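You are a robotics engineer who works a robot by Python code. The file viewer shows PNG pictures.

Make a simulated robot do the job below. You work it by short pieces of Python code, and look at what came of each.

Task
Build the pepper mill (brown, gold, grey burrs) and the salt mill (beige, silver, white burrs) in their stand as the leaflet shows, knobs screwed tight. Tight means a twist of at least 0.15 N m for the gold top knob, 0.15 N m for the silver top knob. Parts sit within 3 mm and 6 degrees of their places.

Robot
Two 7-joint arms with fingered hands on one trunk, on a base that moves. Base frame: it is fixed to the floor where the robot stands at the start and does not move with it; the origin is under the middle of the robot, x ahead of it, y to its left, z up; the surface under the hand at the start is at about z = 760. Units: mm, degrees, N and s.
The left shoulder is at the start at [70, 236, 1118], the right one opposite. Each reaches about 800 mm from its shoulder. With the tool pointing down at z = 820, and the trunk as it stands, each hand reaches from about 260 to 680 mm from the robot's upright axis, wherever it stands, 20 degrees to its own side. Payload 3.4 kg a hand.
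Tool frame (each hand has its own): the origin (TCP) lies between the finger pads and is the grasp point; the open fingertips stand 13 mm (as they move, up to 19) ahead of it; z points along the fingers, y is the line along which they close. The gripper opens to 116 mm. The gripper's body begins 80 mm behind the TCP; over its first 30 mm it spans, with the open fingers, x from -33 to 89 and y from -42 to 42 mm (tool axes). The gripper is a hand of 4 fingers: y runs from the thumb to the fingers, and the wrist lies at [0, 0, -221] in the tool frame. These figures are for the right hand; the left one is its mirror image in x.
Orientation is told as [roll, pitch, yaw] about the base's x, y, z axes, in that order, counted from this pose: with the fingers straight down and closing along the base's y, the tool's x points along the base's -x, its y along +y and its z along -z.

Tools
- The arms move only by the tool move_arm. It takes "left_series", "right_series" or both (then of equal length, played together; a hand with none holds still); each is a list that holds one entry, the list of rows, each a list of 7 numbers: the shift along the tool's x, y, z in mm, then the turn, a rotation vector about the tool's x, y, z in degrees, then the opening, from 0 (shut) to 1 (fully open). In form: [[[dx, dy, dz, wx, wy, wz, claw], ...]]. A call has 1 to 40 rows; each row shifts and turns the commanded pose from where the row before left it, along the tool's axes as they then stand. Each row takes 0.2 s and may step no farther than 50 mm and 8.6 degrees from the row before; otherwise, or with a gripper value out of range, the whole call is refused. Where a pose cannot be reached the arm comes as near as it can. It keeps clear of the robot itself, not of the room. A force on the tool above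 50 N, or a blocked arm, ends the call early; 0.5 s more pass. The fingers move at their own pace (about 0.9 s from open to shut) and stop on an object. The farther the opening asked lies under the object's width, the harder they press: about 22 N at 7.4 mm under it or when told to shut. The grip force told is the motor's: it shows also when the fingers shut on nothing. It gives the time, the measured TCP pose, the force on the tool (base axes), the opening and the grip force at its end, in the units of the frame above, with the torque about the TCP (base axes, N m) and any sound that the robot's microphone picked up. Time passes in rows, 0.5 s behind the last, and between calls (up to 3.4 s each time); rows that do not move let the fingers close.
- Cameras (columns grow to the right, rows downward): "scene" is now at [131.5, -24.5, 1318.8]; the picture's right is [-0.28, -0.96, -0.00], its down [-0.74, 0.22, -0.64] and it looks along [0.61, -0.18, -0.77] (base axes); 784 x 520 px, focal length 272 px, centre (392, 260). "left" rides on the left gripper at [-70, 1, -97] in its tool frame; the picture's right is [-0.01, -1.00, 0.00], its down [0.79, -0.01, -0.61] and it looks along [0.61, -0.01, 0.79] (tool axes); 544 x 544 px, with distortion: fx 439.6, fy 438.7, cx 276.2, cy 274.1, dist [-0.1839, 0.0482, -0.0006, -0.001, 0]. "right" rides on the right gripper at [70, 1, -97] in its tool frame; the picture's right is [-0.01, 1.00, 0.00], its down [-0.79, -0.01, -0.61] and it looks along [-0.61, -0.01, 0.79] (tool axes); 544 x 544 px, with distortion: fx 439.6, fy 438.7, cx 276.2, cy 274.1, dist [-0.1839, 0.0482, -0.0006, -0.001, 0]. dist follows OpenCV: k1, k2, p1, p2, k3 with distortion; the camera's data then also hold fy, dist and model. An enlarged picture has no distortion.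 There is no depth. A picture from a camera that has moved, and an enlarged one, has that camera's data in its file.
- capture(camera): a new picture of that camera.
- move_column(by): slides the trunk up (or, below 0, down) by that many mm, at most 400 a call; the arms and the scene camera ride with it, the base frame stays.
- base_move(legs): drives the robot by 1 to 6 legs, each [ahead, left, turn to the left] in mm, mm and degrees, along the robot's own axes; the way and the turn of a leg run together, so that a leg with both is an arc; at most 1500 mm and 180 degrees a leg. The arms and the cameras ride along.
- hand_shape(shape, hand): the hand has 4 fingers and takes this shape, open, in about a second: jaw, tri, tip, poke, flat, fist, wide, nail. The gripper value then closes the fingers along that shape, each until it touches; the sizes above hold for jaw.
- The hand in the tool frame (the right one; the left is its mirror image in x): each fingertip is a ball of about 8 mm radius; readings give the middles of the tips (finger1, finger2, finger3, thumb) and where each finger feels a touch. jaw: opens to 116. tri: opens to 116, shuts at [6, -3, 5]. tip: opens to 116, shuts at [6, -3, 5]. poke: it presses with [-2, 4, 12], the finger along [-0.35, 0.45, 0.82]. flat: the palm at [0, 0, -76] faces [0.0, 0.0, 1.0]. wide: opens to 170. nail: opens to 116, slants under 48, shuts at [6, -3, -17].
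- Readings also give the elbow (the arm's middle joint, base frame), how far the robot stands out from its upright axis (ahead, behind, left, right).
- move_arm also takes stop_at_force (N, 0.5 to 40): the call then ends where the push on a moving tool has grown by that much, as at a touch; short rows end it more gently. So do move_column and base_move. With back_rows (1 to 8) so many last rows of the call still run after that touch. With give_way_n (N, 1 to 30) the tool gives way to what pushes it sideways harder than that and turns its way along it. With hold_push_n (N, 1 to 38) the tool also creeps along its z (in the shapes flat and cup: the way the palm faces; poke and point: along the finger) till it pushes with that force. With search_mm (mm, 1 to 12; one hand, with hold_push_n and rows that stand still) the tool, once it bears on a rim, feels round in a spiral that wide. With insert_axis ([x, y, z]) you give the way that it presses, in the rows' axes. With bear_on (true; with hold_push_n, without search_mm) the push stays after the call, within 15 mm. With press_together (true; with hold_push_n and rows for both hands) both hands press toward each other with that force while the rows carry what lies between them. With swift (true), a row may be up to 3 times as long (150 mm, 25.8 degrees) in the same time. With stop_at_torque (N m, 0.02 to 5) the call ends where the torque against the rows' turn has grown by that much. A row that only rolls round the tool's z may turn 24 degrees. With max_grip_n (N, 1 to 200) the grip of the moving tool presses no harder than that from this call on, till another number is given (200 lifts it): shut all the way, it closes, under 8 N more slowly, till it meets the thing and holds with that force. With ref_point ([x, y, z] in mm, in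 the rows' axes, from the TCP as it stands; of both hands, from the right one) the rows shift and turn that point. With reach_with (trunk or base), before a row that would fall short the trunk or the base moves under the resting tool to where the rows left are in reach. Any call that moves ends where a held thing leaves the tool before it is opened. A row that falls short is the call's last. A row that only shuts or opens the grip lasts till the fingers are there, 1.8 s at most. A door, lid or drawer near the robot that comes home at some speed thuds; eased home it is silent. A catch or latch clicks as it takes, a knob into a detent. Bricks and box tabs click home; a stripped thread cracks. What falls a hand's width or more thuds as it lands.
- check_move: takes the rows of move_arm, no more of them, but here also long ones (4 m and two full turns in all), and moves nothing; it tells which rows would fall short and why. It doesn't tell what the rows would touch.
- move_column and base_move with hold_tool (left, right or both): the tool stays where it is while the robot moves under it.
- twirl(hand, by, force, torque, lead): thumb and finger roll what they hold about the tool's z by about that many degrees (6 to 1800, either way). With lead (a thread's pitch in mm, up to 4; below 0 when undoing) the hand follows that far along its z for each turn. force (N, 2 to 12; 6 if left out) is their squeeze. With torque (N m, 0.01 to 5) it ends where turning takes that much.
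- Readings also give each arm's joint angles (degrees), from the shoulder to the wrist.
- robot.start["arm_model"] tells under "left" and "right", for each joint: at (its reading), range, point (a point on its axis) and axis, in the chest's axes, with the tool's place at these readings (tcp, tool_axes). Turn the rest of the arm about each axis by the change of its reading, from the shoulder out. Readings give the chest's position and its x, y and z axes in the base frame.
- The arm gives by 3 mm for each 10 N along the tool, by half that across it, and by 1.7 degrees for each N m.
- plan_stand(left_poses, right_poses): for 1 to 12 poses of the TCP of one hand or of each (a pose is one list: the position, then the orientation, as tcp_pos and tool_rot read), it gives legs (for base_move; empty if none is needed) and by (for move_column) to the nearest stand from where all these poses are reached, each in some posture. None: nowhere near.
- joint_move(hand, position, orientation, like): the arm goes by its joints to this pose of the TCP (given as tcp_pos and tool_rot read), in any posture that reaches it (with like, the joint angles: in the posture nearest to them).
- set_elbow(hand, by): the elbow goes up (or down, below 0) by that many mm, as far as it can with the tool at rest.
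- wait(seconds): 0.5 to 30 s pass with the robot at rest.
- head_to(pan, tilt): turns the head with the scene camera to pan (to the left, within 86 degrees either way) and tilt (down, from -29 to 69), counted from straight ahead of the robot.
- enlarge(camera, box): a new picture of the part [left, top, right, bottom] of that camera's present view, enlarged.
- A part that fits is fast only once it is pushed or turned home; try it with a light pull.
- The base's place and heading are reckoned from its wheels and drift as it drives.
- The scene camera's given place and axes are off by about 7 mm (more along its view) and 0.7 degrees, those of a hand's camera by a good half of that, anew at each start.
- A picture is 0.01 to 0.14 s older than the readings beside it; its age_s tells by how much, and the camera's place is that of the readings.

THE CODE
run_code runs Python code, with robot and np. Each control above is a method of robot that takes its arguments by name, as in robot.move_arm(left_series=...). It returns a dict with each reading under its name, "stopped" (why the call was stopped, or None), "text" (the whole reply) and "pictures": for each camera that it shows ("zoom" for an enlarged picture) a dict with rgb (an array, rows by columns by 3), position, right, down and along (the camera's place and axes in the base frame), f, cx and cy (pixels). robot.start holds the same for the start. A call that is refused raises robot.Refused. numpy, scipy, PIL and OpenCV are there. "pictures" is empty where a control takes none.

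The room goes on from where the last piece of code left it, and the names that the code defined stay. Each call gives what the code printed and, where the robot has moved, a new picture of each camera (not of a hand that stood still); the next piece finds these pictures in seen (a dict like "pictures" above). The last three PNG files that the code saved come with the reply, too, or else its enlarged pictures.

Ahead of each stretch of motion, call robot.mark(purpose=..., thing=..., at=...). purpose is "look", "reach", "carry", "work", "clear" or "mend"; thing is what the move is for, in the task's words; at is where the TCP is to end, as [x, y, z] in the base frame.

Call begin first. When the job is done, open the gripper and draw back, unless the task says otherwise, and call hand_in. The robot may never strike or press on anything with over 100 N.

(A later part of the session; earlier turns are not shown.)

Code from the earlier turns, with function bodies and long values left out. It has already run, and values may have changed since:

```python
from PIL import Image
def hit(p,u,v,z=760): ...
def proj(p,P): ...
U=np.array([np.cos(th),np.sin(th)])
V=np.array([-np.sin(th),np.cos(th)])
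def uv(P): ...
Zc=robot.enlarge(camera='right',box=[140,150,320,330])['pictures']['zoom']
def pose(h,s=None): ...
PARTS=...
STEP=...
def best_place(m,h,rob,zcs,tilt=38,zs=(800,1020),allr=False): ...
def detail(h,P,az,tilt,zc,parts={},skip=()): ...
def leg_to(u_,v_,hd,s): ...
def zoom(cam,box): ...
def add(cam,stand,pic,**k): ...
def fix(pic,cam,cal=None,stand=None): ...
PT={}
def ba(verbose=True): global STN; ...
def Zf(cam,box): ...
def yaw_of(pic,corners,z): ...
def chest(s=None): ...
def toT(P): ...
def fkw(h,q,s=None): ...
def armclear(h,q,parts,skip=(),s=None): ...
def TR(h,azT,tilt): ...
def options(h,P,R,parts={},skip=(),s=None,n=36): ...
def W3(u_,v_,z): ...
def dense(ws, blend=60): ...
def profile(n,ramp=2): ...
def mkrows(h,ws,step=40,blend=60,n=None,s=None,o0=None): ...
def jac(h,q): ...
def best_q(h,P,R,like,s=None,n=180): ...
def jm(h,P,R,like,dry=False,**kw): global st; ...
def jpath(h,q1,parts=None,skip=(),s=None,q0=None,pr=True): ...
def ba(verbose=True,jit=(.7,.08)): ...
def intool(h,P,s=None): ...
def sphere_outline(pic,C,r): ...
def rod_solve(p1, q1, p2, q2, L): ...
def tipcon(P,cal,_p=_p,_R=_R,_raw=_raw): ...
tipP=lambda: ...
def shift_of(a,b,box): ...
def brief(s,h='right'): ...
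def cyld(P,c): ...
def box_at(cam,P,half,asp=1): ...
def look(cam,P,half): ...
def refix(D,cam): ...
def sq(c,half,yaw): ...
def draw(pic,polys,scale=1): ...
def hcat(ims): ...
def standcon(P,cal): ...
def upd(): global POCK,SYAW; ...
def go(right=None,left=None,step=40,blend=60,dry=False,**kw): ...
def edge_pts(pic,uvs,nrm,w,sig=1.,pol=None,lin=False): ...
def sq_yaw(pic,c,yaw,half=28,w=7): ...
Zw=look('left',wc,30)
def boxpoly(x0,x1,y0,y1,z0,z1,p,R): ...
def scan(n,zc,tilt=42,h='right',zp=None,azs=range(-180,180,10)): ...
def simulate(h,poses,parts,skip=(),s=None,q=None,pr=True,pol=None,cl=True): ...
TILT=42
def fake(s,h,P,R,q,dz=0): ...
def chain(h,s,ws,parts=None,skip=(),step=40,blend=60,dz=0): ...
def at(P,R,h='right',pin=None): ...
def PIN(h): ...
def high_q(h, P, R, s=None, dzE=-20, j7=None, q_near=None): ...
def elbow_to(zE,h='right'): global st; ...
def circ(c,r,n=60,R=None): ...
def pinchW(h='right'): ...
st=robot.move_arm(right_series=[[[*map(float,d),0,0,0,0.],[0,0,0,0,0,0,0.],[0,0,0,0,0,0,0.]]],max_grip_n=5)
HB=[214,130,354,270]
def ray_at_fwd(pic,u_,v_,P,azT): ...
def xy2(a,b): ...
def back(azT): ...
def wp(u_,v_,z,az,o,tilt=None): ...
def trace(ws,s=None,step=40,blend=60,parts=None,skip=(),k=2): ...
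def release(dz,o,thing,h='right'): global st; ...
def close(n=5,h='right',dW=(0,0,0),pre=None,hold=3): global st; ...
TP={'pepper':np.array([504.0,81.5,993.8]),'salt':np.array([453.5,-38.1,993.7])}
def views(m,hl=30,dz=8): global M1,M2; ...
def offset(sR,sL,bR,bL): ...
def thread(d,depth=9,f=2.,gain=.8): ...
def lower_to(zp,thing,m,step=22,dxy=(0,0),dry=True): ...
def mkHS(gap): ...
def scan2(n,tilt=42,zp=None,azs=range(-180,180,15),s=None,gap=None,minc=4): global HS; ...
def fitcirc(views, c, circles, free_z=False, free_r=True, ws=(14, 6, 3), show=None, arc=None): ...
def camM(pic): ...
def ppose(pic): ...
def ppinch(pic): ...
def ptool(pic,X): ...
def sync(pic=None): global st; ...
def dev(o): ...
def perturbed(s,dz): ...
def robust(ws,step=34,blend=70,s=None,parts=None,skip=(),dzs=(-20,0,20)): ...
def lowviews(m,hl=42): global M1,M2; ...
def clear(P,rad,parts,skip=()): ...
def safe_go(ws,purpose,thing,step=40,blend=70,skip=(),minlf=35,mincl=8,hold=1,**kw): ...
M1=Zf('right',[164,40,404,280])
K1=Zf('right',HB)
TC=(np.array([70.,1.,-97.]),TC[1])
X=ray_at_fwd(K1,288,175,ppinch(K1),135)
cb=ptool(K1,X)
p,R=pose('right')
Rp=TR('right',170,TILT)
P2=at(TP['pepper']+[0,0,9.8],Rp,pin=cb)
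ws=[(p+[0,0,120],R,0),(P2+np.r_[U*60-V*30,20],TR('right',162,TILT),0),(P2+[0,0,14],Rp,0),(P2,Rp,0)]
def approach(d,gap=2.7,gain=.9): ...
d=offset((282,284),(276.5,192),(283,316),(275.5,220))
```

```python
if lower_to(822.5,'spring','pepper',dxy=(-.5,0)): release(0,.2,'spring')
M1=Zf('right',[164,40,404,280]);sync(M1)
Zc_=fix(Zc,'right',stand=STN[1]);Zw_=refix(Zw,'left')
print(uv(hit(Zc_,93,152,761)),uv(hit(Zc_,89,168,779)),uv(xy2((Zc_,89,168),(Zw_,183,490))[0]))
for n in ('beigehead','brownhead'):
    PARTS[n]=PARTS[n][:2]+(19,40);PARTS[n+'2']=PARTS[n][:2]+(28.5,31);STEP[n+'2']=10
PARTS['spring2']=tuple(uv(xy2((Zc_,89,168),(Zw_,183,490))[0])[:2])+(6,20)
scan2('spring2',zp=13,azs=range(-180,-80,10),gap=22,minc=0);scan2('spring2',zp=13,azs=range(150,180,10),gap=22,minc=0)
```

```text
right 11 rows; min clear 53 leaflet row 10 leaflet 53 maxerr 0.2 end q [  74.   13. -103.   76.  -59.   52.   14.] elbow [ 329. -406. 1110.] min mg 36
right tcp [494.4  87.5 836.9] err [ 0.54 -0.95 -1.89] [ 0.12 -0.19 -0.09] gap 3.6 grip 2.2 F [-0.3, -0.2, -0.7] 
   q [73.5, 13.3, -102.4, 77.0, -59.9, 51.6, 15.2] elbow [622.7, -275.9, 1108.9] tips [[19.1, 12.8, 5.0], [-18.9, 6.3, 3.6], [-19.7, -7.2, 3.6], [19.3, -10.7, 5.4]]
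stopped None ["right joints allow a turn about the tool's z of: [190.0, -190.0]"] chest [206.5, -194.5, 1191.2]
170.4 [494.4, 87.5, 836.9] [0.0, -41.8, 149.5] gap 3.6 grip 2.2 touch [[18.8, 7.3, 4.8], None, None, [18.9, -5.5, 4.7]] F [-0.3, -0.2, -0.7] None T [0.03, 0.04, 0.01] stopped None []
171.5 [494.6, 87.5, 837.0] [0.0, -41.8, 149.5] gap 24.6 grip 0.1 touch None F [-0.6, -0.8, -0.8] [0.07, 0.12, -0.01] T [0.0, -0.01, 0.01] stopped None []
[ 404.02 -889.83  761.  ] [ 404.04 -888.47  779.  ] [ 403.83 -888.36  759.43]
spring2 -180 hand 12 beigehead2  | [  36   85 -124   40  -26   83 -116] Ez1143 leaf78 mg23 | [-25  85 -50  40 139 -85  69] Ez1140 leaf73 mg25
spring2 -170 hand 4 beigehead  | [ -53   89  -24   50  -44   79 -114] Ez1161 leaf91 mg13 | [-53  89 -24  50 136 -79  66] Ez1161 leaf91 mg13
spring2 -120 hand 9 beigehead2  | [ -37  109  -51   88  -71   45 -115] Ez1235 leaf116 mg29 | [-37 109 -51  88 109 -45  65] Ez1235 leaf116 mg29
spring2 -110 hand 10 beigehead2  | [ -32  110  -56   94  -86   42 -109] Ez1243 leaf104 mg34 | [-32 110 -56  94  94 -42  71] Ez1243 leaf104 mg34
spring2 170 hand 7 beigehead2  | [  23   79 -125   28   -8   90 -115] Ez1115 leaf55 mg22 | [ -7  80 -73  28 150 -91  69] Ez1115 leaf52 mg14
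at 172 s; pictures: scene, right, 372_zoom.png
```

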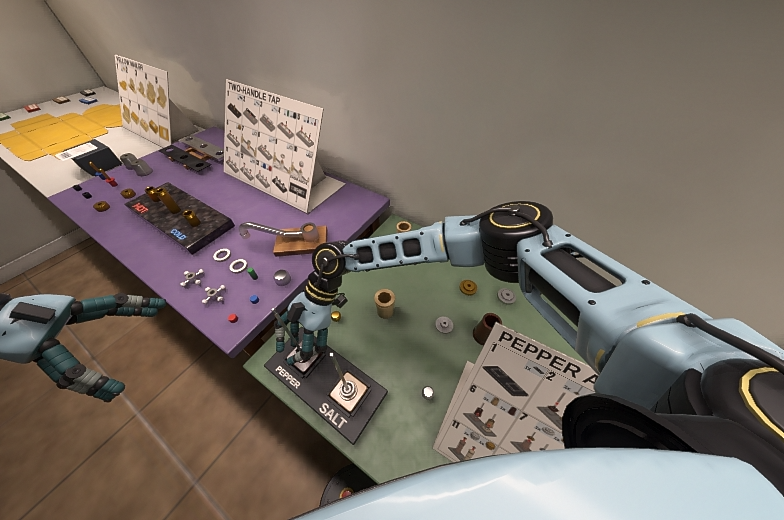

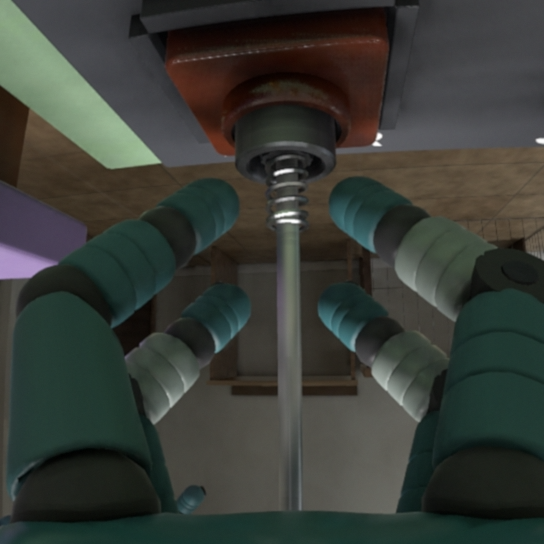

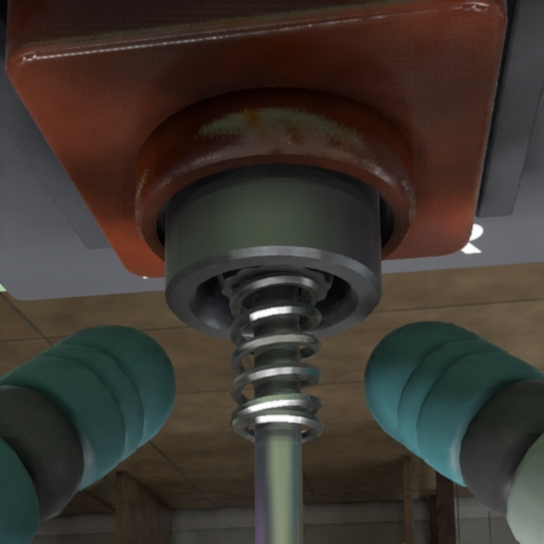

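```python
p,R=pose('right');Rg=TR('right',248,TILT);g=W3(*PARTS['spring2'][:2],772.5);HS=mkHS(22)
ws=[(p+back(170)*55+[0,0,38],R,.2),wp(290,-240,905,180,.2,36),wp(400,-450,905,200,.2,32),wp(425,-670,900,225,.2,34),(at(g+[0,0,95],Rg),Rg,.19),(at(g+[0,0,45],Rg),Rg,.19)]
print(robust(ws,step=40,skip=('pepshaft',)));trace(ws,blend=70,skip=('pepshaft',))
f=chain('right',st,ws,blend=70,skip=('pepshaft',));f=chain('right',f,[(at(g,Rg),Rg,.19)],skip=('spring2',))
Rp=TR('right',188,TILT);P2=at(TP['salt']+[0,0,20],Rp)
wb=[(at(g+[0,0,95],Rg),Rg,0),wp(425,-670,900,225,0,34),wp(400,-450,910,200,0,32),wp(270,-270,990,190,0,38),(P2+np.r_[U*50,22],Rp,0),(P2,Rp,0)]
f=chain('right',f,wb,step=34,skip=('spring2','saltshaft'));f=chain('right',f,[(P2-[0,0,195],Rp,0)],skip=('saltshaft',))
```

```text
[j6 77 j7 -118 dq 8 err 0 lf 40 cl 31 Ez 1223] [j6 81 j7 -120 dq 8 err 0 lf 56 cl 31 Ez 1207] [j6 85 j7 -122 dq 9 err 0 lf 46 cl 31 Ez 1190]
    [  74.   14. -102.   76.  -59.   53.   14.] [ 334. -410. 1110.] 54 leaflet 54
    [  77.   22. -100.   80.  -57.   59.   11.] [ 359. -436. 1129.] 61 beigeUp 73
    [ 81.  33. -99.  86. -56.  66.   6.] [ 386. -480. 1148.] 72 beigeUp 89
    [  84.   43. -100.   91.  -57.   74.   -1.] [ 401. -525. 1164.] 62 beigeUp 97
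    [  86.   54. -100.   95.  -58.   80.  -10.] [ 408. -574. 1174.] 82 beigeUp 102
    [  87.   64. -102.  100.  -61.   87.  -21.] [ 405. -626. 1179.] 75 brownLow 105
    [  88.   74. -103.  102.  -66.   93.  -33.] [ 393. -672. 1182.] 63 brownLow 106
    [  88.   84. -104.  105.  -72.   99.  -46.] [ 373. -716. 1184.] 65 brownLow 108
    [  88.   95. -104.  108.  -79.  104.  -61.] [ 344. -758. 1185.] 107 leaflet 107
    [  86.  105. -104.  109.  -88.  106.  -78.] [ 310. -791. 1188.] 81 brownUp 108
    [  82.  114. -104.  110.  -97.  105.  -94.] [ 276. -816. 1197.] 71 brownUp 104
    [  77.  121. -106.  109. -106.   99. -109.] [ 246. -831. 1211.] 72 brownhead 95
    [  73.  126. -110.  106. -114.   89. -121.] [ 224. -838. 1224.] 77 beigehead 79
    [  74.  121. -119.  101. -116.   82. -120.] [ 242. -833. 1212.] 38 spring2 61
right 28 rows; min clear 31 spring2 row 27 leaflet 54 maxerr 0.2 end q [  75.  120. -120.  100. -116.   81. -119.] elbow [ 246. -831. 1209.] min mg 9
right 2 rows; min clear 10 beigehead2 row 1 leaflet 52 maxerr 0.0 end q [  77.  112. -131.   93. -114.   73. -115.] elbow [ 275. -817. 1193.] min mg 16
right 32 rows; min clear 16 beigehead2 row 0 leaflet 53 maxerr 0.1 end q [ 92.  34. -92. 113. -50.  69.  23.] elbow [ 390. -483. 1200.] min mg 9
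right 8 rows; min clear 46 leaflet row 7 leaflet 46 maxerr 0.1 end q [  73.   29. -106.  101.  -65.   56.    8.] elbow [ 372. -469. 1111.] min mg 31
at 172 s; pictures: none, as the robot has not moved
```

```python
if safe_go(ws,'reach','spring',skip=('pepshaft',),hold=2):
    K1=look('right',g,60);sync(K1);print(proj(K1,[g+[0,0,7],g-[0,0,11.7]]),armclear('right',np.array(st['right_joint angles']),PARTS,('spring2',)))
```

```text
right 28 rows; min clear 31 spring2 row 27 leaflet 54 maxerr 0.2 end q [  75.  120. -120.  100. -116.   81. -119.] elbow [ 246. -831. 1209.] min mg 9
right tcp [ 517.9 -760.2  832.5] err [-0.07 -1.   -1.31] [ 0.27 -0.45 -0.17] gap 22.3 grip 0.0 F [-0.6, 0.0, 0.4] 
   q [71.6, 120.1, -119.0, 100.5, -114.6, 78.8, -118.2] elbow [400.9, -644.0, 1216.2] tips [[19.5, 19.1, 4.7], [-18.2, 19.2, 4.9], [-18.9, -18.8, 4.8], [19.1, -19.9, 4.6]]
stopped None ["right joints allow a turn about the tool's z of: [320.0, -50.0]"] chest [206.3, -195.2, 1192.4]
[[272.96 372.17]
 [268.82 144.02]] (np.float64(44.72094568271516), 'beigehead', np.float64(60.87090070172103))
at 179 s; pictures: scene, right, 377_zoom.png
```

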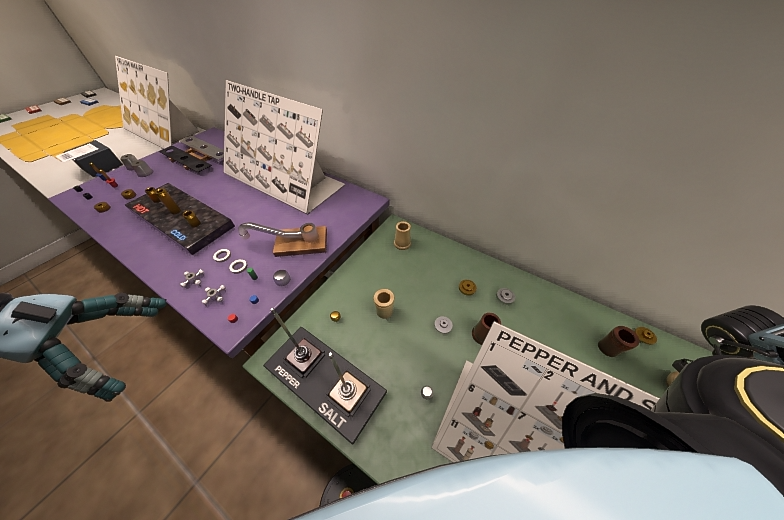

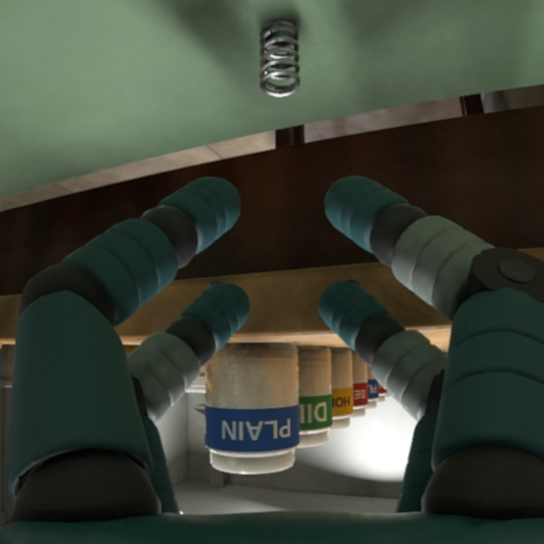

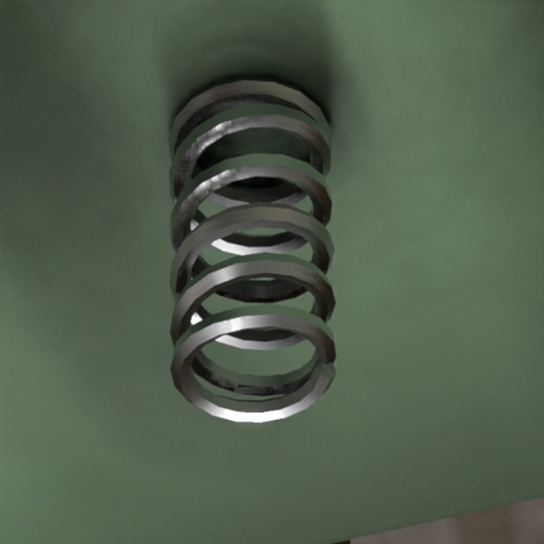

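```python
b=hit(K1,251,139,760.8);t_=hit(K1,254,367,779.5);print(b,t_,'OD',165*((t_-K1['position'])@K1['along'])/K1['f'])
c=(b+t_)/2;g=np.r_[c[:2],773.];robot.mark(purpose='reach',thing='spring',at=list(map(float,at(g,Rg))))
go(right=[(at(g,Rg),Rg,.18)],step=13,hold=1)
K1=Zf('right',HB);sync(K1);print(pinchW()-g)
Image.fromarray(draw(K1,[circ(np.r_[pinchW()[:2],z_],5.95) for z_ in (760.8,779.5)])).save('o.png')
```

```text
[ 524.92 -749.02  760.8 ] [ 524.96 -748.91  779.5 ] OD 11.754592244035324
right tcp [ 520.5 -756.9  788.8] err [ 3.13  0.98 -0.51] [ 0.1   0.11 -0.13] gap 20.6 grip 0.1 F [0.2, -0.1, 0.0] 
   q [72.3, 110.5, -128.4, 93.2, -111.8, 71.2, -113.8] elbow [442.3, -637.5, 1201.7] tips [[19.4, 18.2, 5.1], [-19.6, 17.8, 5.0], [-18.9, -18.8, 4.8], [18.8, -19.3, 4.8]]
stopped None ["right joints allow a turn about the tool's z of: [310.0, -60.0]"] chest [207.3, -195.4, 1194.7]
[ 1.66 -0.72 -0.72]
at 180 s; pictures: scene, right, o.png
```

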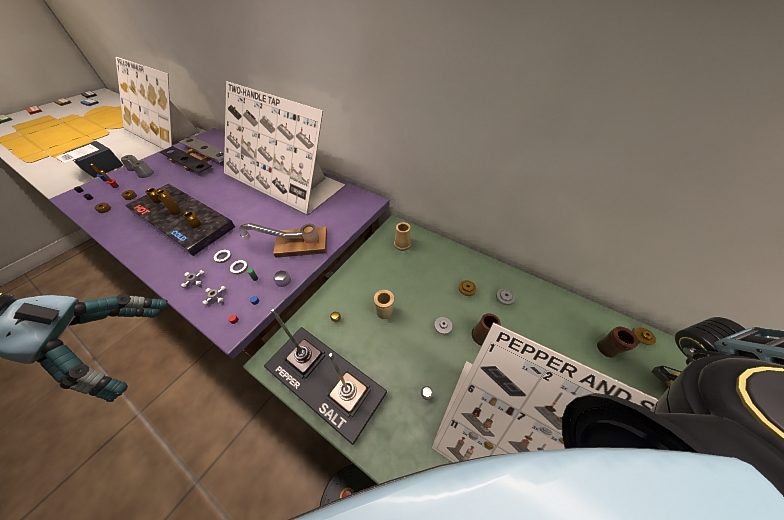

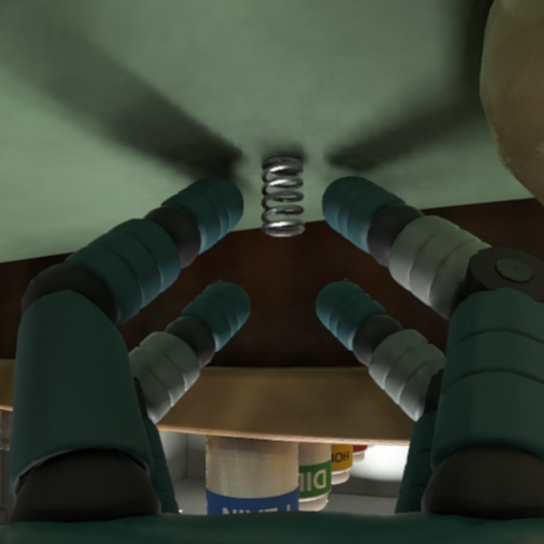

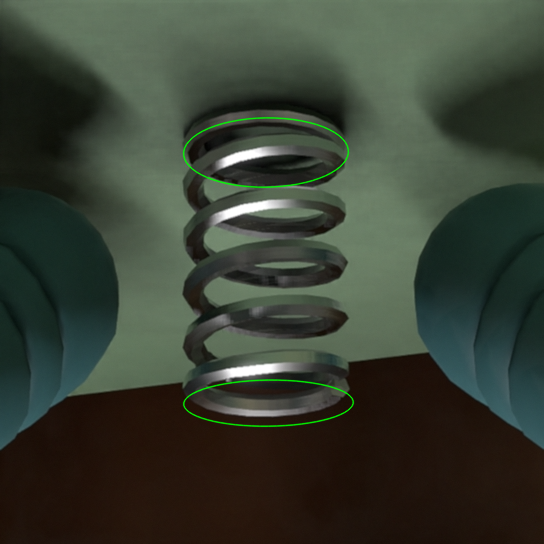

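```python
close(3.5,pre=.145,hold=7);K1=Zf('right',HB);sync(K1)
```

```text
182.4 [519.5, -756.6, 788.3] [-0.2, -42.0, -132.3] gap 2.1 grip 3.8 touch [[17.0, 7.2, 5.3], None, None, [16.8, -4.9, 6.3]] F [0.3, -0.1, -0.1] [-0.16, 0.05, -0.01] T [-0.01, 0.01, 0.01] stopped None []
[[19.3, 12.5, 4.6], [-19.3, 5.9, 5.1], [-19.7, -5.0, 6.1], [18.9, -10.5, 4.4]]
at 182 s; pictures: scene, right, 383_zoom.png
```

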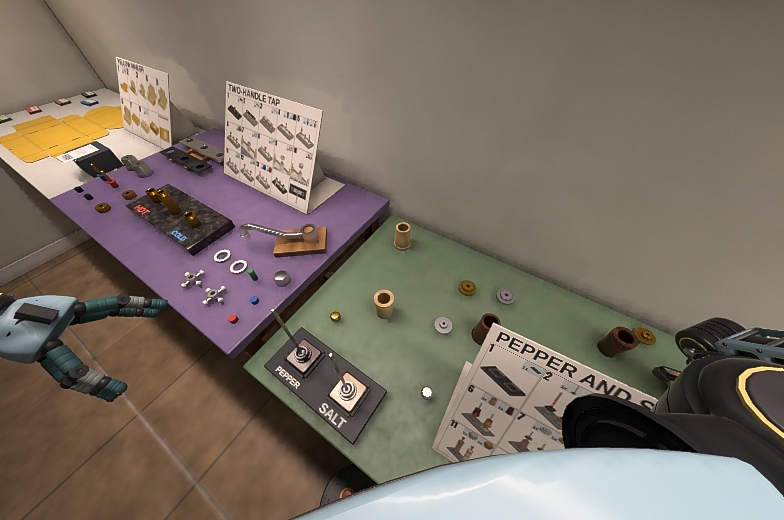

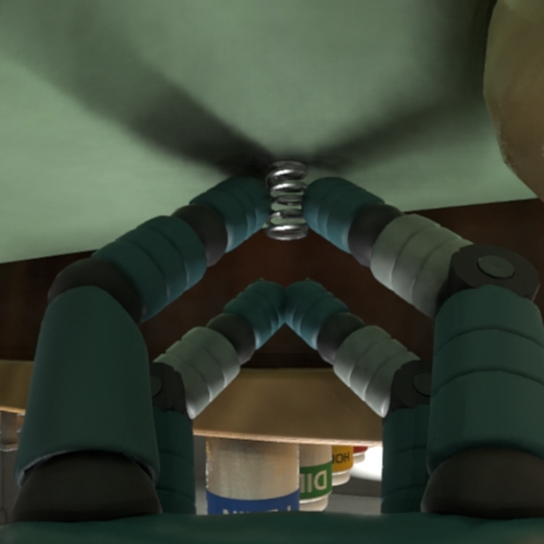

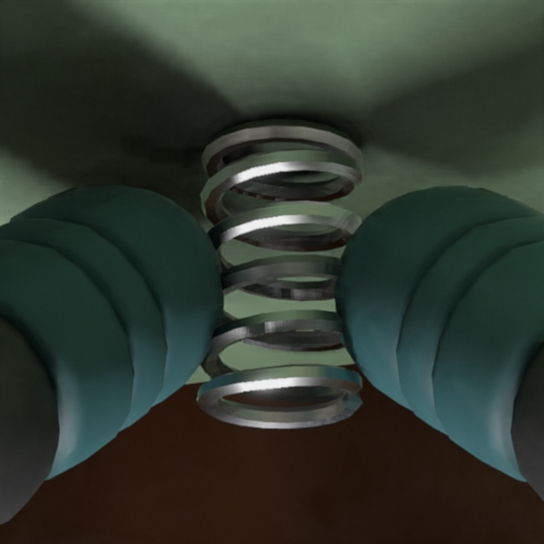

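```python
robot.mark(purpose='mend',thing='spring',at=list(map(float,pose('right')[0]-back(248)*2.8)))
p,R=pose('right');d=R.T@(-back(248)*2.8)
st=robot.move_arm(right_series=[[[0,0,0,0,0,0,.15],[*map(float,d),0,0,0,.15],[0,0,0,0,0,0,.15]]+[[0,0,0,0,0,0,0.]]*7],max_grip_n=3.5);brief(st);print(st['right_fingertips'])
K1=Zf('right',HB);sync(K1)
```

```text
185.7 [517.9, -758.5, 788.8] [-0.2, -42.0, -132.3] gap 4.7 grip 3.4 touch [[18.4, 6.7, 5.0], None, None, [18.3, -5.1, 4.8]] F [1.0, 0.7, -0.3] [0.07, 0.03, -0.08] T [0.0, 0.0, 0.01] stopped None []
[[19.5, 13.0, 4.7], [-18.9, 6.6, 3.4], [-18.8, -6.0, 4.1], [18.9, -10.5, 4.4]]
at 186 s; pictures: scene, right, 386_zoom.png
```

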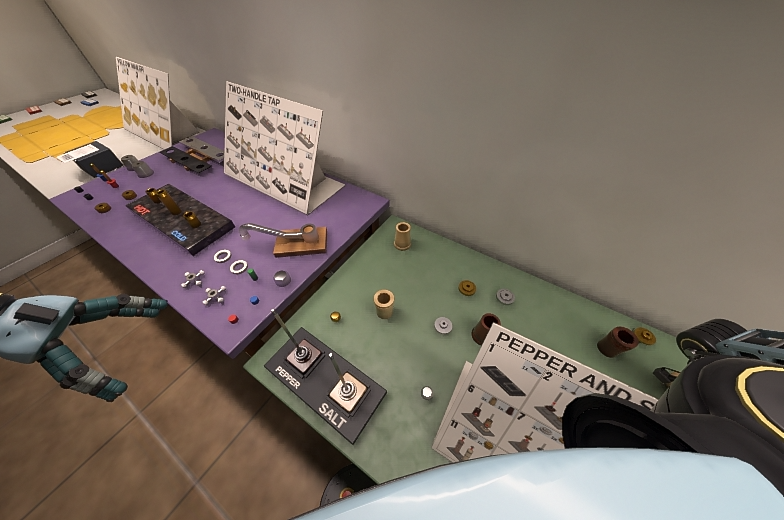

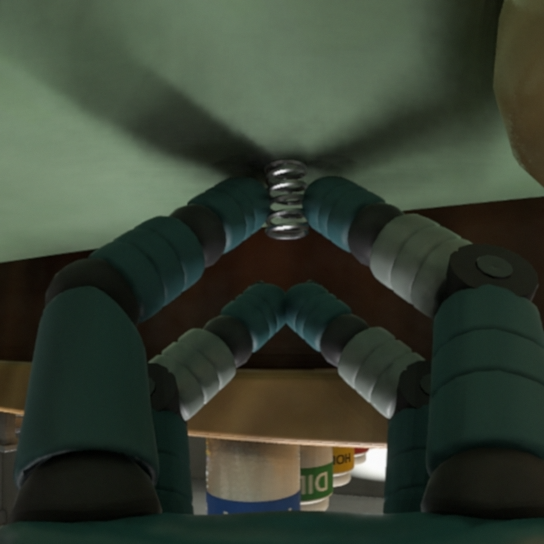

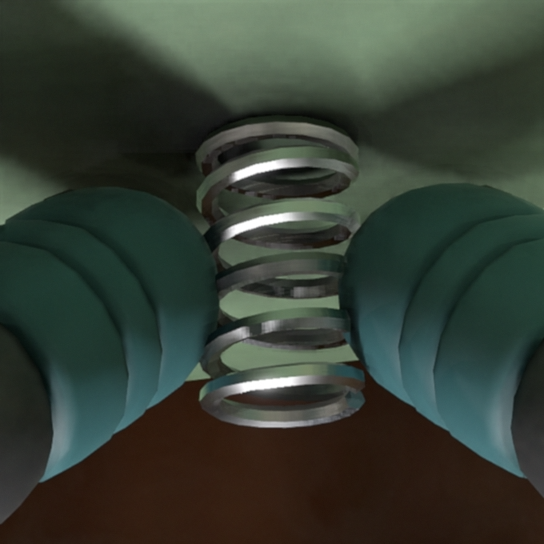

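```python
del PARTS['spring2'];X=ray_at_fwd(K1,277,155,ppinch(K1)-back(248)*1.,248);cb=ptool(K1,X);print(X-ppinch(K1))
TP['pepper']=np.array([505.3,79.8,993.3]);TP['salt']=np.array([454.2,-39.3,993.3])
p,R=pose('right');Rp=TR('right',188,TILT);P2=at(TP['salt']+[0,0,9],Rp,pin=cb)
wb=[(p+[0,0,95],R,0),wp(425,-670,900,225,0,34),wp(400,-450,910,200,0,32),wp(270,-270,990,190,0,38),(P2+np.r_[U*50,22],Rp,0),(P2+[0,0,12],Rp,0),(P2,Rp,0)]
if safe_go(wb,'carry','spring',step=34,blend=60,skip=('saltshaft',),mincl=5,hold=2):
    brief(st);views('salt',hl=28,dz=10);sync(M1)
```

```text
[ -0.06  -1.3  -11.83]
right 32 rows; min clear 16 beigehead2 row 0 leaflet 58 maxerr 0.1 end q [ 89.  34. -89. 113. -53.  71.  24.] elbow [ 391. -483. 1193.] min mg 11
right tcp [ 443.7  -38.9 1032.9] err [-0.15 -2.3   2.46] [0.04 0.2  0.1 ] gap 4.7 grip 3.1 F [0.0, 0.2, -0.3] 
   q [89.6, 34.7, -88.7, 114.3, -52.2, 70.8, 24.3] elbow [655.8, -370.2, 1189.2] tips [[19.5, 13.0, 4.7], [-18.9, 6.6, 3.4], [-18.8, -6.0, 4.1], [19.1, -11.0, 4.1]]
stopped None ["right joints allow a turn about the tool's z of: [200.0, -210.0]"] chest [207.3, -194.0, 1194.1]
193.6 [443.7, -38.9, 1032.9] [0.0, -42.2, 167.8] gap 4.7 grip 3.1 touch [[17.5, 7.2, 5.8], None, None, [16.7, -4.9, 6.3]] F [0.0, 0.2, -0.3] [0.09, -0.04, -0.38] T [0.01, 0.01, -0.02] stopped None []
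tip expected [247.94 155.86] [275.59 166.6 ]
at 194 s; pictures: scene, right, 390_zoom.png, 392_zoom.png
```

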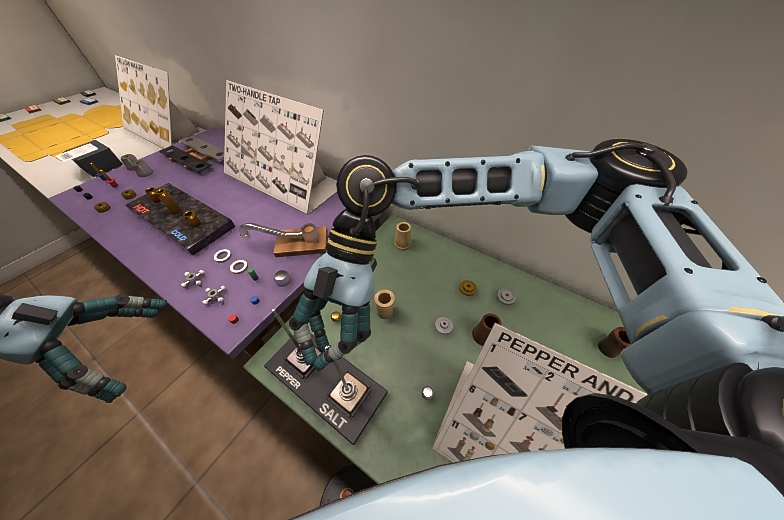

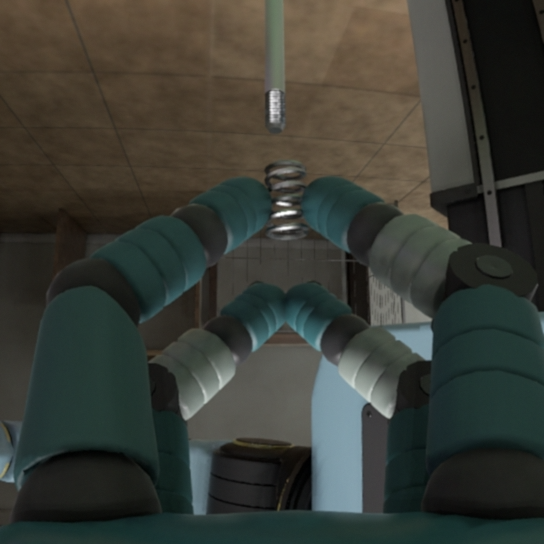

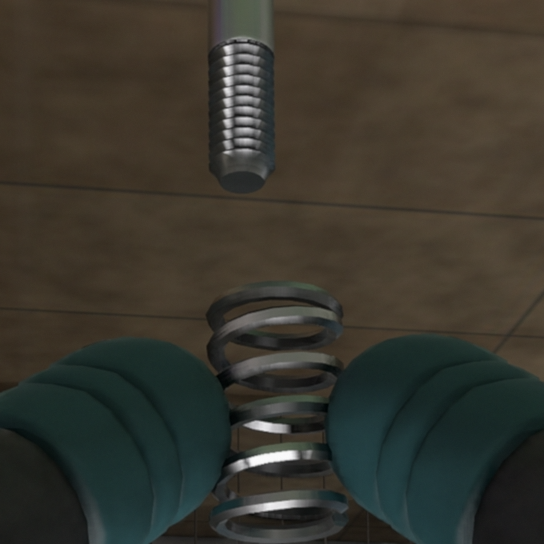

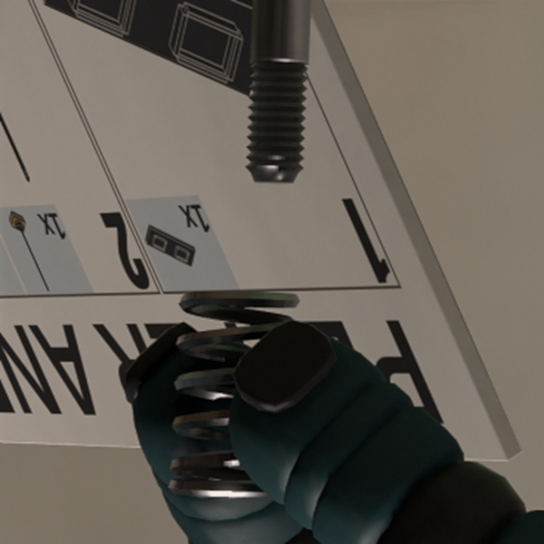

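```python
import inspect
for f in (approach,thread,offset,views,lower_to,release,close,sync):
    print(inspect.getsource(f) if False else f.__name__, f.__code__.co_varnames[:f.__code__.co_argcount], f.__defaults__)
d=offset((242,181),(274,182),(275,308),(239,292)); print(d)
```

```text
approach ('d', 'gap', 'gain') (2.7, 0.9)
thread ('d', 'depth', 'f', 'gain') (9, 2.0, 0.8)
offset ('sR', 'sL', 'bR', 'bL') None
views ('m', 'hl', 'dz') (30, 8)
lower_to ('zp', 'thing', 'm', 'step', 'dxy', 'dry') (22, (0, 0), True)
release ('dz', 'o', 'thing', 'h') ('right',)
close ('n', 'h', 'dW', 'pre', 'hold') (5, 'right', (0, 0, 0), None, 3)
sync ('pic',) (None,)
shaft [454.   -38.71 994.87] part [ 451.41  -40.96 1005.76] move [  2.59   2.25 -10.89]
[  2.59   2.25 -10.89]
at 194 s; pictures: none, as the robot has not moved
```

```python
approach(d); views('salt',hl=28,dz=6); sync(M1); brief(st)
```

```text
right tcp [ 446.3  -37.9 1026.2] err [ 1.67 -1.42 -0.69] [ 0.13 -0.19 -0.23] gap 4.7 grip 3.5 F [0.6, 0.0, -0.7] 
   q [88.7, 34.5, -89.3, 113.6, -53.0, 70.6, 23.4] elbow [656.2, -370.4, 1189.6] tips [[19.5, 13.0, 4.7], [-18.9, 6.6, 3.4], [-18.8, -6.0, 4.1], [19.1, -11.0, 4.1]]
stopped None ["right joints allow a turn about the tool's z of: [200.0, -200.0]"] chest [207.3, -194.0, 1194.1]
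tip expected [260.16 269.87] [275.99 204.71]
195.0 [np.float64(444.86929599370205), np.float64(-38.05124891614419), np.float64(1025.6883032152004)] [np.float64(0.28736108065957144), np.float64(-42.409837746519415), np.float64(167.7501617099455)] gap 4.7 grip 3.5 touch [[17.5, 6.9, 5.8], None, None, [17.1, -4.6, 6.1]] F [0.6, 0.0, -0.7] None T [0.0, 0.02, 0.02] stopped None []
at 195 s; pictures: scene, right, 395_zoom.png, 397_zoom.png
```

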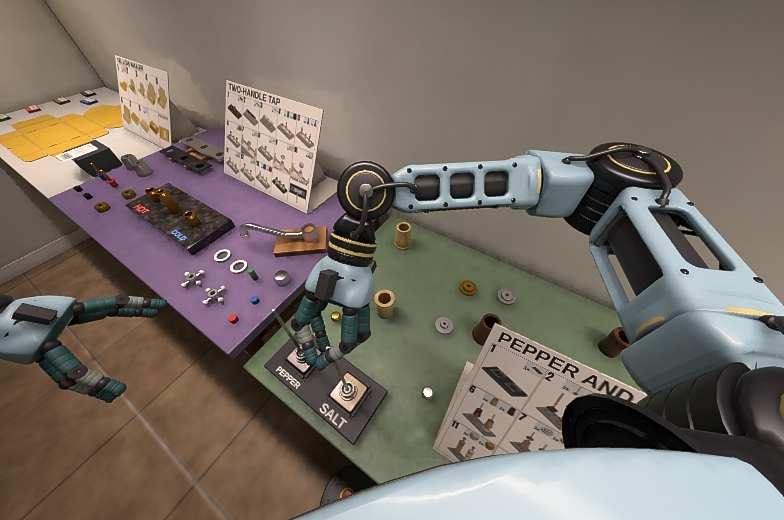

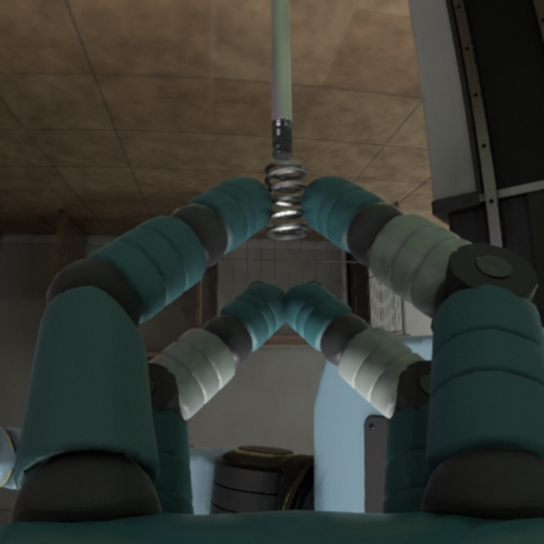

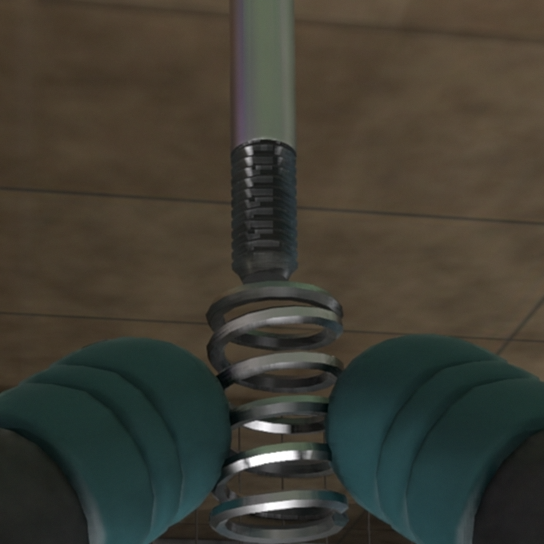

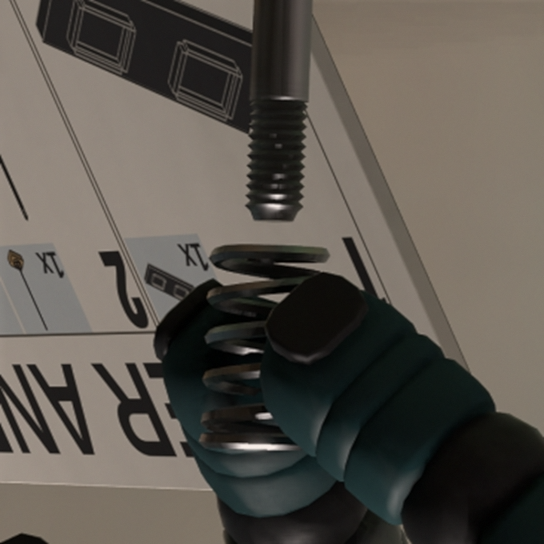

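```python
d=offset((265,281),(274,218),(276,305),(269,250)); thread(d,depth=12,f=1.6); views('salt',hl=28,dz=6); sync(M1); brief(st)
```

```text
shaft [454.14 -39.7  994.6 ] part [453.96 -40.61 997.74] move [ 0.18  0.91 -3.14]
right tcp [ 446.   -36.9 1011.5] err [0.99 0.42 0.95] [ 0.11 -0.14 -0.18] gap 4.7 grip 3.6 F [0.1, 0.0, -1.1] 
   q [87.6, 34.3, -91.4, 113.3, -54.4, 69.0, 22.0] elbow [655.7, -367.8, 1186.8] tips [[19.5, 13.0, 4.7], [-18.9, 6.6, 3.4], [-18.8, -6.0, 4.1], [19.1, -11.0, 4.1]]
stopped None ["right joints allow a turn about the tool's z of: [200.0, -200.0]"] chest [207.0, -193.7, 1195.9]
196.8 [446.0, -36.9, 1011.5] [0.1, -42.3, 167.7] gap 4.7 grip 3.6 touch [[17.0, 6.8, 6.2], None, None, [16.6, -4.1, 6.0]] F [0.1, 0.0, -1.1] None T [0.0, -0.02, 0.01] stopped None []
tip expected [273.07 431.06] [276.19 205.14]
196.8 [np.float64(444.24673045170147), np.float64(-36.943663822629354), np.float64(1010.7389913842006)] [np.float64(0.34823420210272943), np.float64(-42.288008889645546), np.float64(167.64021116243237)] gap 4.7 grip 3.6 touch [[17.0, 6.8, 6.2], None, None, [16.6, -4.1, 6.0]] F [0.1, 0.0, -1.1] None T [0.0, -0.02, 0.01] stopped None []
at 197 s; pictures: scene, right, 400_zoom.png, 402_zoom.png
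```

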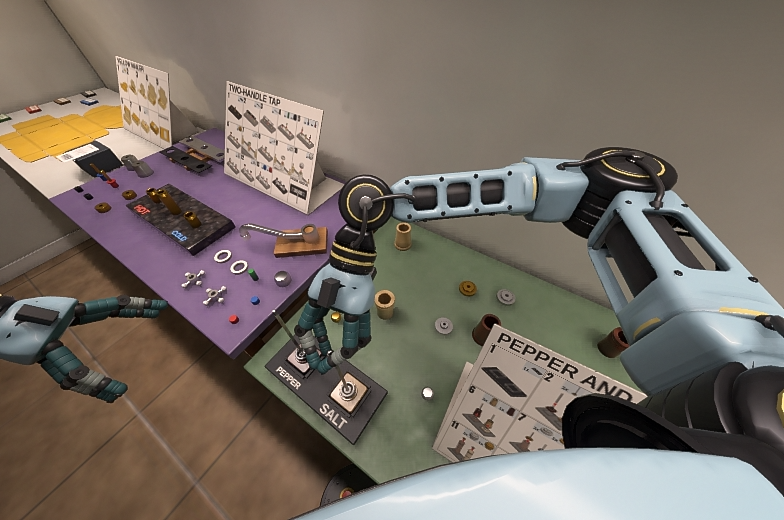

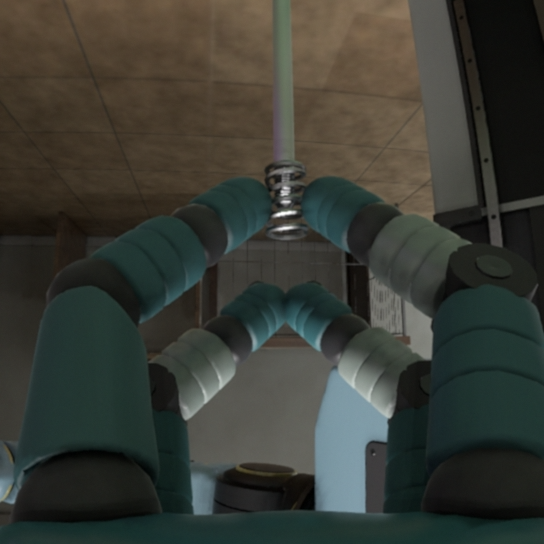

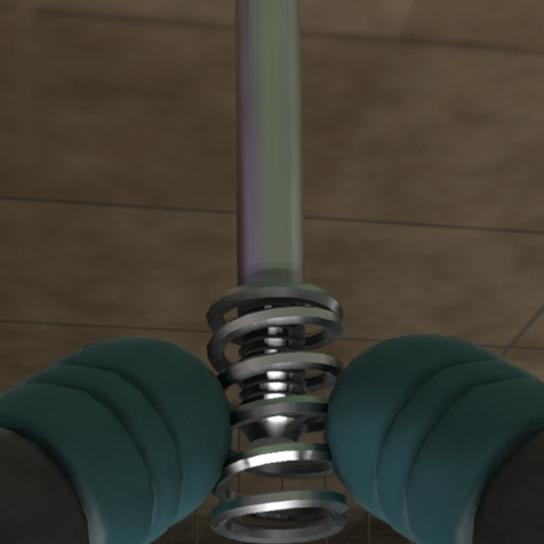

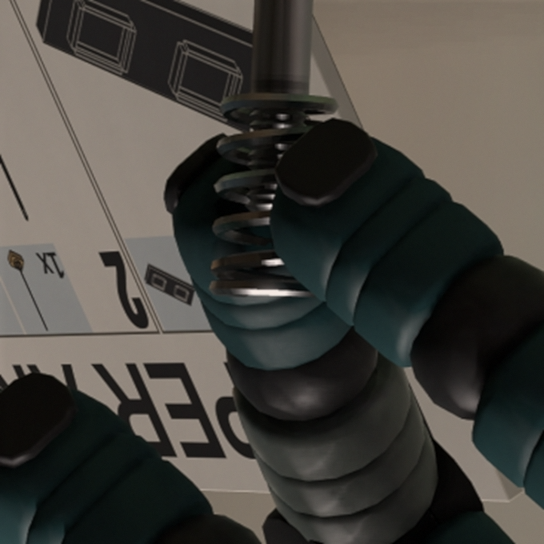

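```python
print(pinchW())
lower_to(823.5,'spring','salt'); lowviews('salt'); brief(st)
```

```text
[455.66 -39.06 994.37]
right 11 rows; min clear 45 leaflet row 10 leaflet 45 maxerr 0.3 end q [  71.   29. -103.  100.  -67.   58.    8.] elbow [ 372. -473. 1109.] min mg 31
right tcp [445.1 -35.2 840.5] err [0.85 1.74 0.63] [ 0.25 -0.04 -0.17] gap 4.6 grip 3.5 F [0.6, 0.4, 0.2] 
   q [72.2, 29.1, -103.6, 100.9, -66.1, 57.9, 8.1] elbow [644.0, -351.6, 1113.9] tips [[19.5, 13.0, 4.7], [-18.9, 6.6, 3.4], [-18.8, -6.0, 4.1], [19.1, -11.0, 4.1]]
stopped None ["right joints allow a turn about the tool's z of: [200.0, -180.0]"] chest [208.0, -194.3, 1192.9]
199.4 [445.1, -35.2, 840.5] [0.0, -42.3, 167.7] gap 4.6 grip 3.5 touch [[17.1, 7.1, 6.0], None, None, [16.7, -4.8, 5.9]] F [0.6, 0.4, 0.2] None T [-0.01, 0.03, 0.01] stopped None []
199.4 [np.float64(445.88436285076574), np.float64(-34.743046038957914), np.float64(839.8659160503181)] [np.float64(0.16943277798514558), np.float64(-42.20264266041237), np.float64(167.78419263181937)] gap 4.6 grip 3.5 touch [[17.1, 7.1, 6.0], None, None, [16.7, -4.8, 5.9]] F [0.6, 0.4, 0.2] None T [-0.01, 0.03, 0.01] stopped None []
at 199 s; pictures: scene, right, 405_zoom.png, 407_zoom.png
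```

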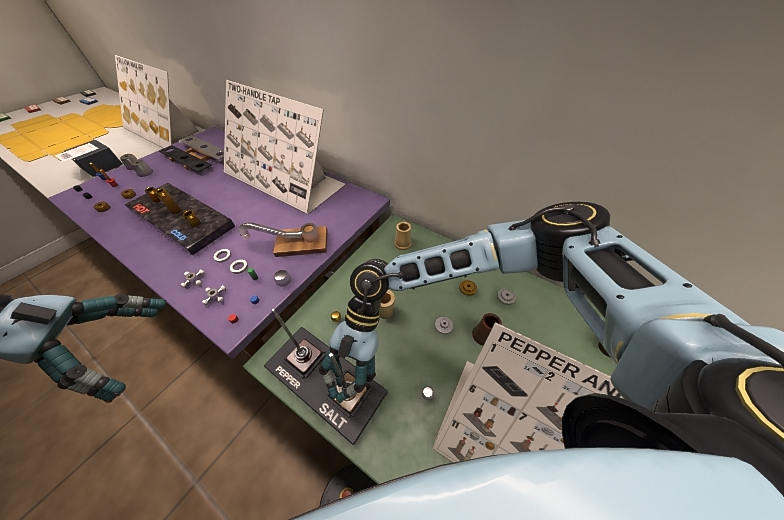

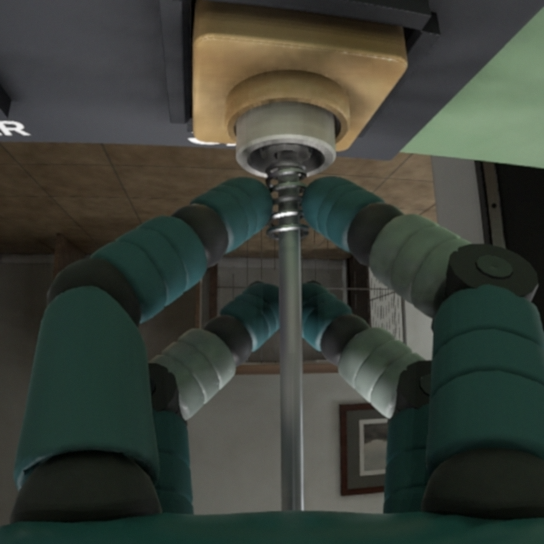

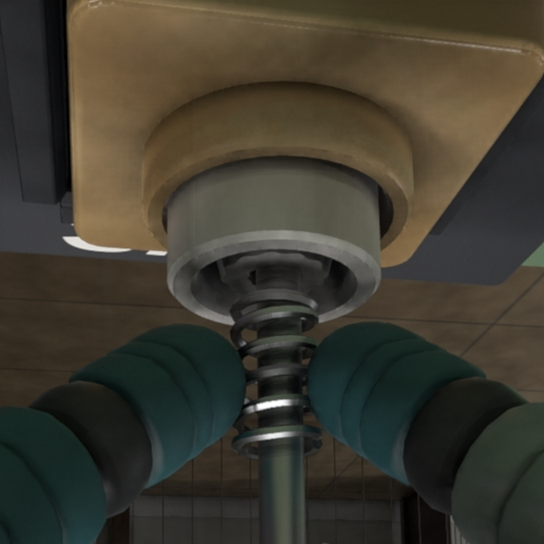

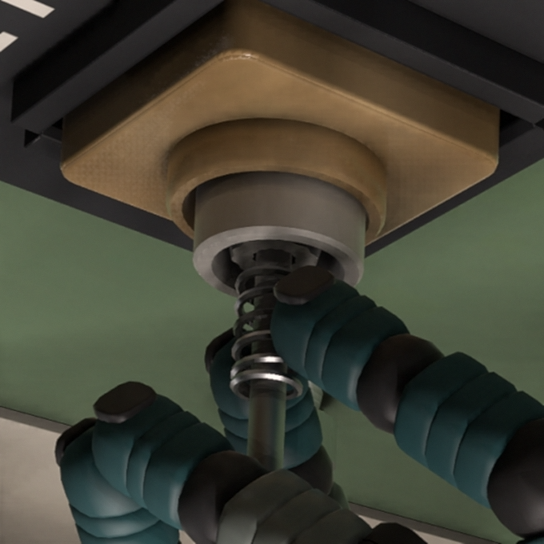

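```python
release(0,.2,'spring'); lowviews('salt'); brief(st)
print(PARTS); print({k:np.round(v,1) for k,v in PT.items()})
```

```text
200.4 [444.8, -34.9, 840.6] [0.0, -42.2, 167.8] gap 23.3 grip 0.1 touch None F [-0.1, 0.0, 0.2] [0.23, -0.28, -0.04] T [-0.03, -0.02, -0.01] stopped None []
200.4 [np.float64(445.5949606642535), np.float64(-34.537051734403924), np.float64(839.9233592311143)] [np.float64(0.13197302307974038), np.float64(-42.181627613841535), np.float64(167.8112810401371)] gap 23.3 grip 0.1 touch None F [-0.1, 0.0, 0.2] [0.23, -0.28, -0.04] T [-0.03, -0.02, -0.01] stopped None []
{'beigeLow': (np.float64(528.492145891308), np.float64(-115.84588225389878), 26, 73), 'brownLow': (np.float64(369.56975238209856), np.float64(-440.8194746597029), 26, 73), 'goldmid': (np.float64(474.5901150206613), np.float64(-355.84901982265984), 24, np.float64(19.221597234523188)), 'silvmid': (np.float64(502.5472964607654), np.float64(-453.0084202755405), 24, np.float64(19.249893066481718)), 'beigeUp': (np.float64(296.8719331696296), np.float64(-200.36258920546013), 25, np.float64(66.34873058798053)), 'brownUp': (np.float64(496.2307509615832), np.float64(-703.163195041425), 25, np.float64(66.41094391747276)), 'silvtop': (np.float64(339.5704719112627), np.float64(-347.5700694627986), 22, np.float64(17.155240533428582)), 'goldtop': (np.float64(574.6345544082701), np.float64(-774.0207915396768), 22, np.float64(17.17001081254898)), 'beigehead': (np.float64(478.89116960746037), np.float64(-839.643441168792), 19, 40), 'brownhead': (np.float64(381.4373130607396), np.float64(-778.2851663655114), 19, 40), 'goldknob': (np.float64(213.30057861792804), np.float64(-107.15099130416232), 13, np.float64(19.929911128122853)), 'silvknob': (np.float64(177.94203223177138), np.float64(-384.967434129651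), 13, np.float64(19.85756368417367)), 'pepshaft': (np.float64(94.8367676232996), np.float64(-116.46171390453682), 4, 233), 'saltshaft': (np.float64(89.77355918498539), np.float64(-246.22927690038148), 4, 233), 'beigehead2': (np.float64(478.89116960746037), np.float64(-839.643441168792), 28.5, 31), 'brownhead2': (np.float64(381.4373130607396), np.float64(-778.2851663655114), 28.5, 31)}
{'beigeLow': array([910.5, -68.9, 834. ]), 'beigeUp': array([664. , -67.8, 826.8]), 'beigehead': array([ 613.7, -731.7,  798.2]), 'beigeroot': array([ 811.7, -160. ,  777. ]), 'beigetip': array([ 811.6, -159.7,  977.4]), 'brownLow': array([ 648.8, -318.6,  833.9]), 'brownUp': array([ 676.8, -608.6,  826.9]), 'brownroot': array([ 679.6, -482.6,  776.9]), 'browntip': array([ 679.4, -482.6,  977.5]), 'goldknob': array([617.9,  48.7, 780.4]), 'goldmid': array([ 776.8, -275.3,  779.8]), 'goldtop': array([ 725.7, -702.4,  777.5]), 'greycone': array([743.2, -74.1, 775.6]), 'greyring': array([843.6, -18.8, 777.7]), 'pFL': array([542.4,  97. , 783.3]), 'pFR': array([519.4,  41.8, 783.2]), 'pNL': array([487.1, 119.9, 783.3]), 'pNR': array([463.9,  64.7, 783.2]), 'sFL': array([492.9, -23. , 783.3]), 'sFR': array([469.8, -78.2, 783.3]), 'sNL': array([437.7,  -0.2, 783.4]), 'sNR': array([414.5, -55.4, 783.3]), 'silvknob': array([ 488.4, -199.7,  780.3]), 'silvmid': array([ 769.3, -376.1,  779.8]), 'silvtop': array([ 653. , -220.7,  777.5]), 'whitering': array([ 830. , -444.4,  777.7]), 'hroot': array([507.2,  80.4, 817.6]), 'root2': array([501.6,  82.8, 798.9]), 'root3': array([451.9, -37.6, 810.7]), 'brownhead': array([ 542.9, -639.4,  798.2]), 'whitecone': array([ 553.8, -531.9,  776.9]), 'peptip': array([504.5,  81.3, 995. ]), 'salttip': array([454. , -38.3, 994.8])}
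at 200 s; pictures: scene, right, 410_zoom.png, 412_zoom.png
```

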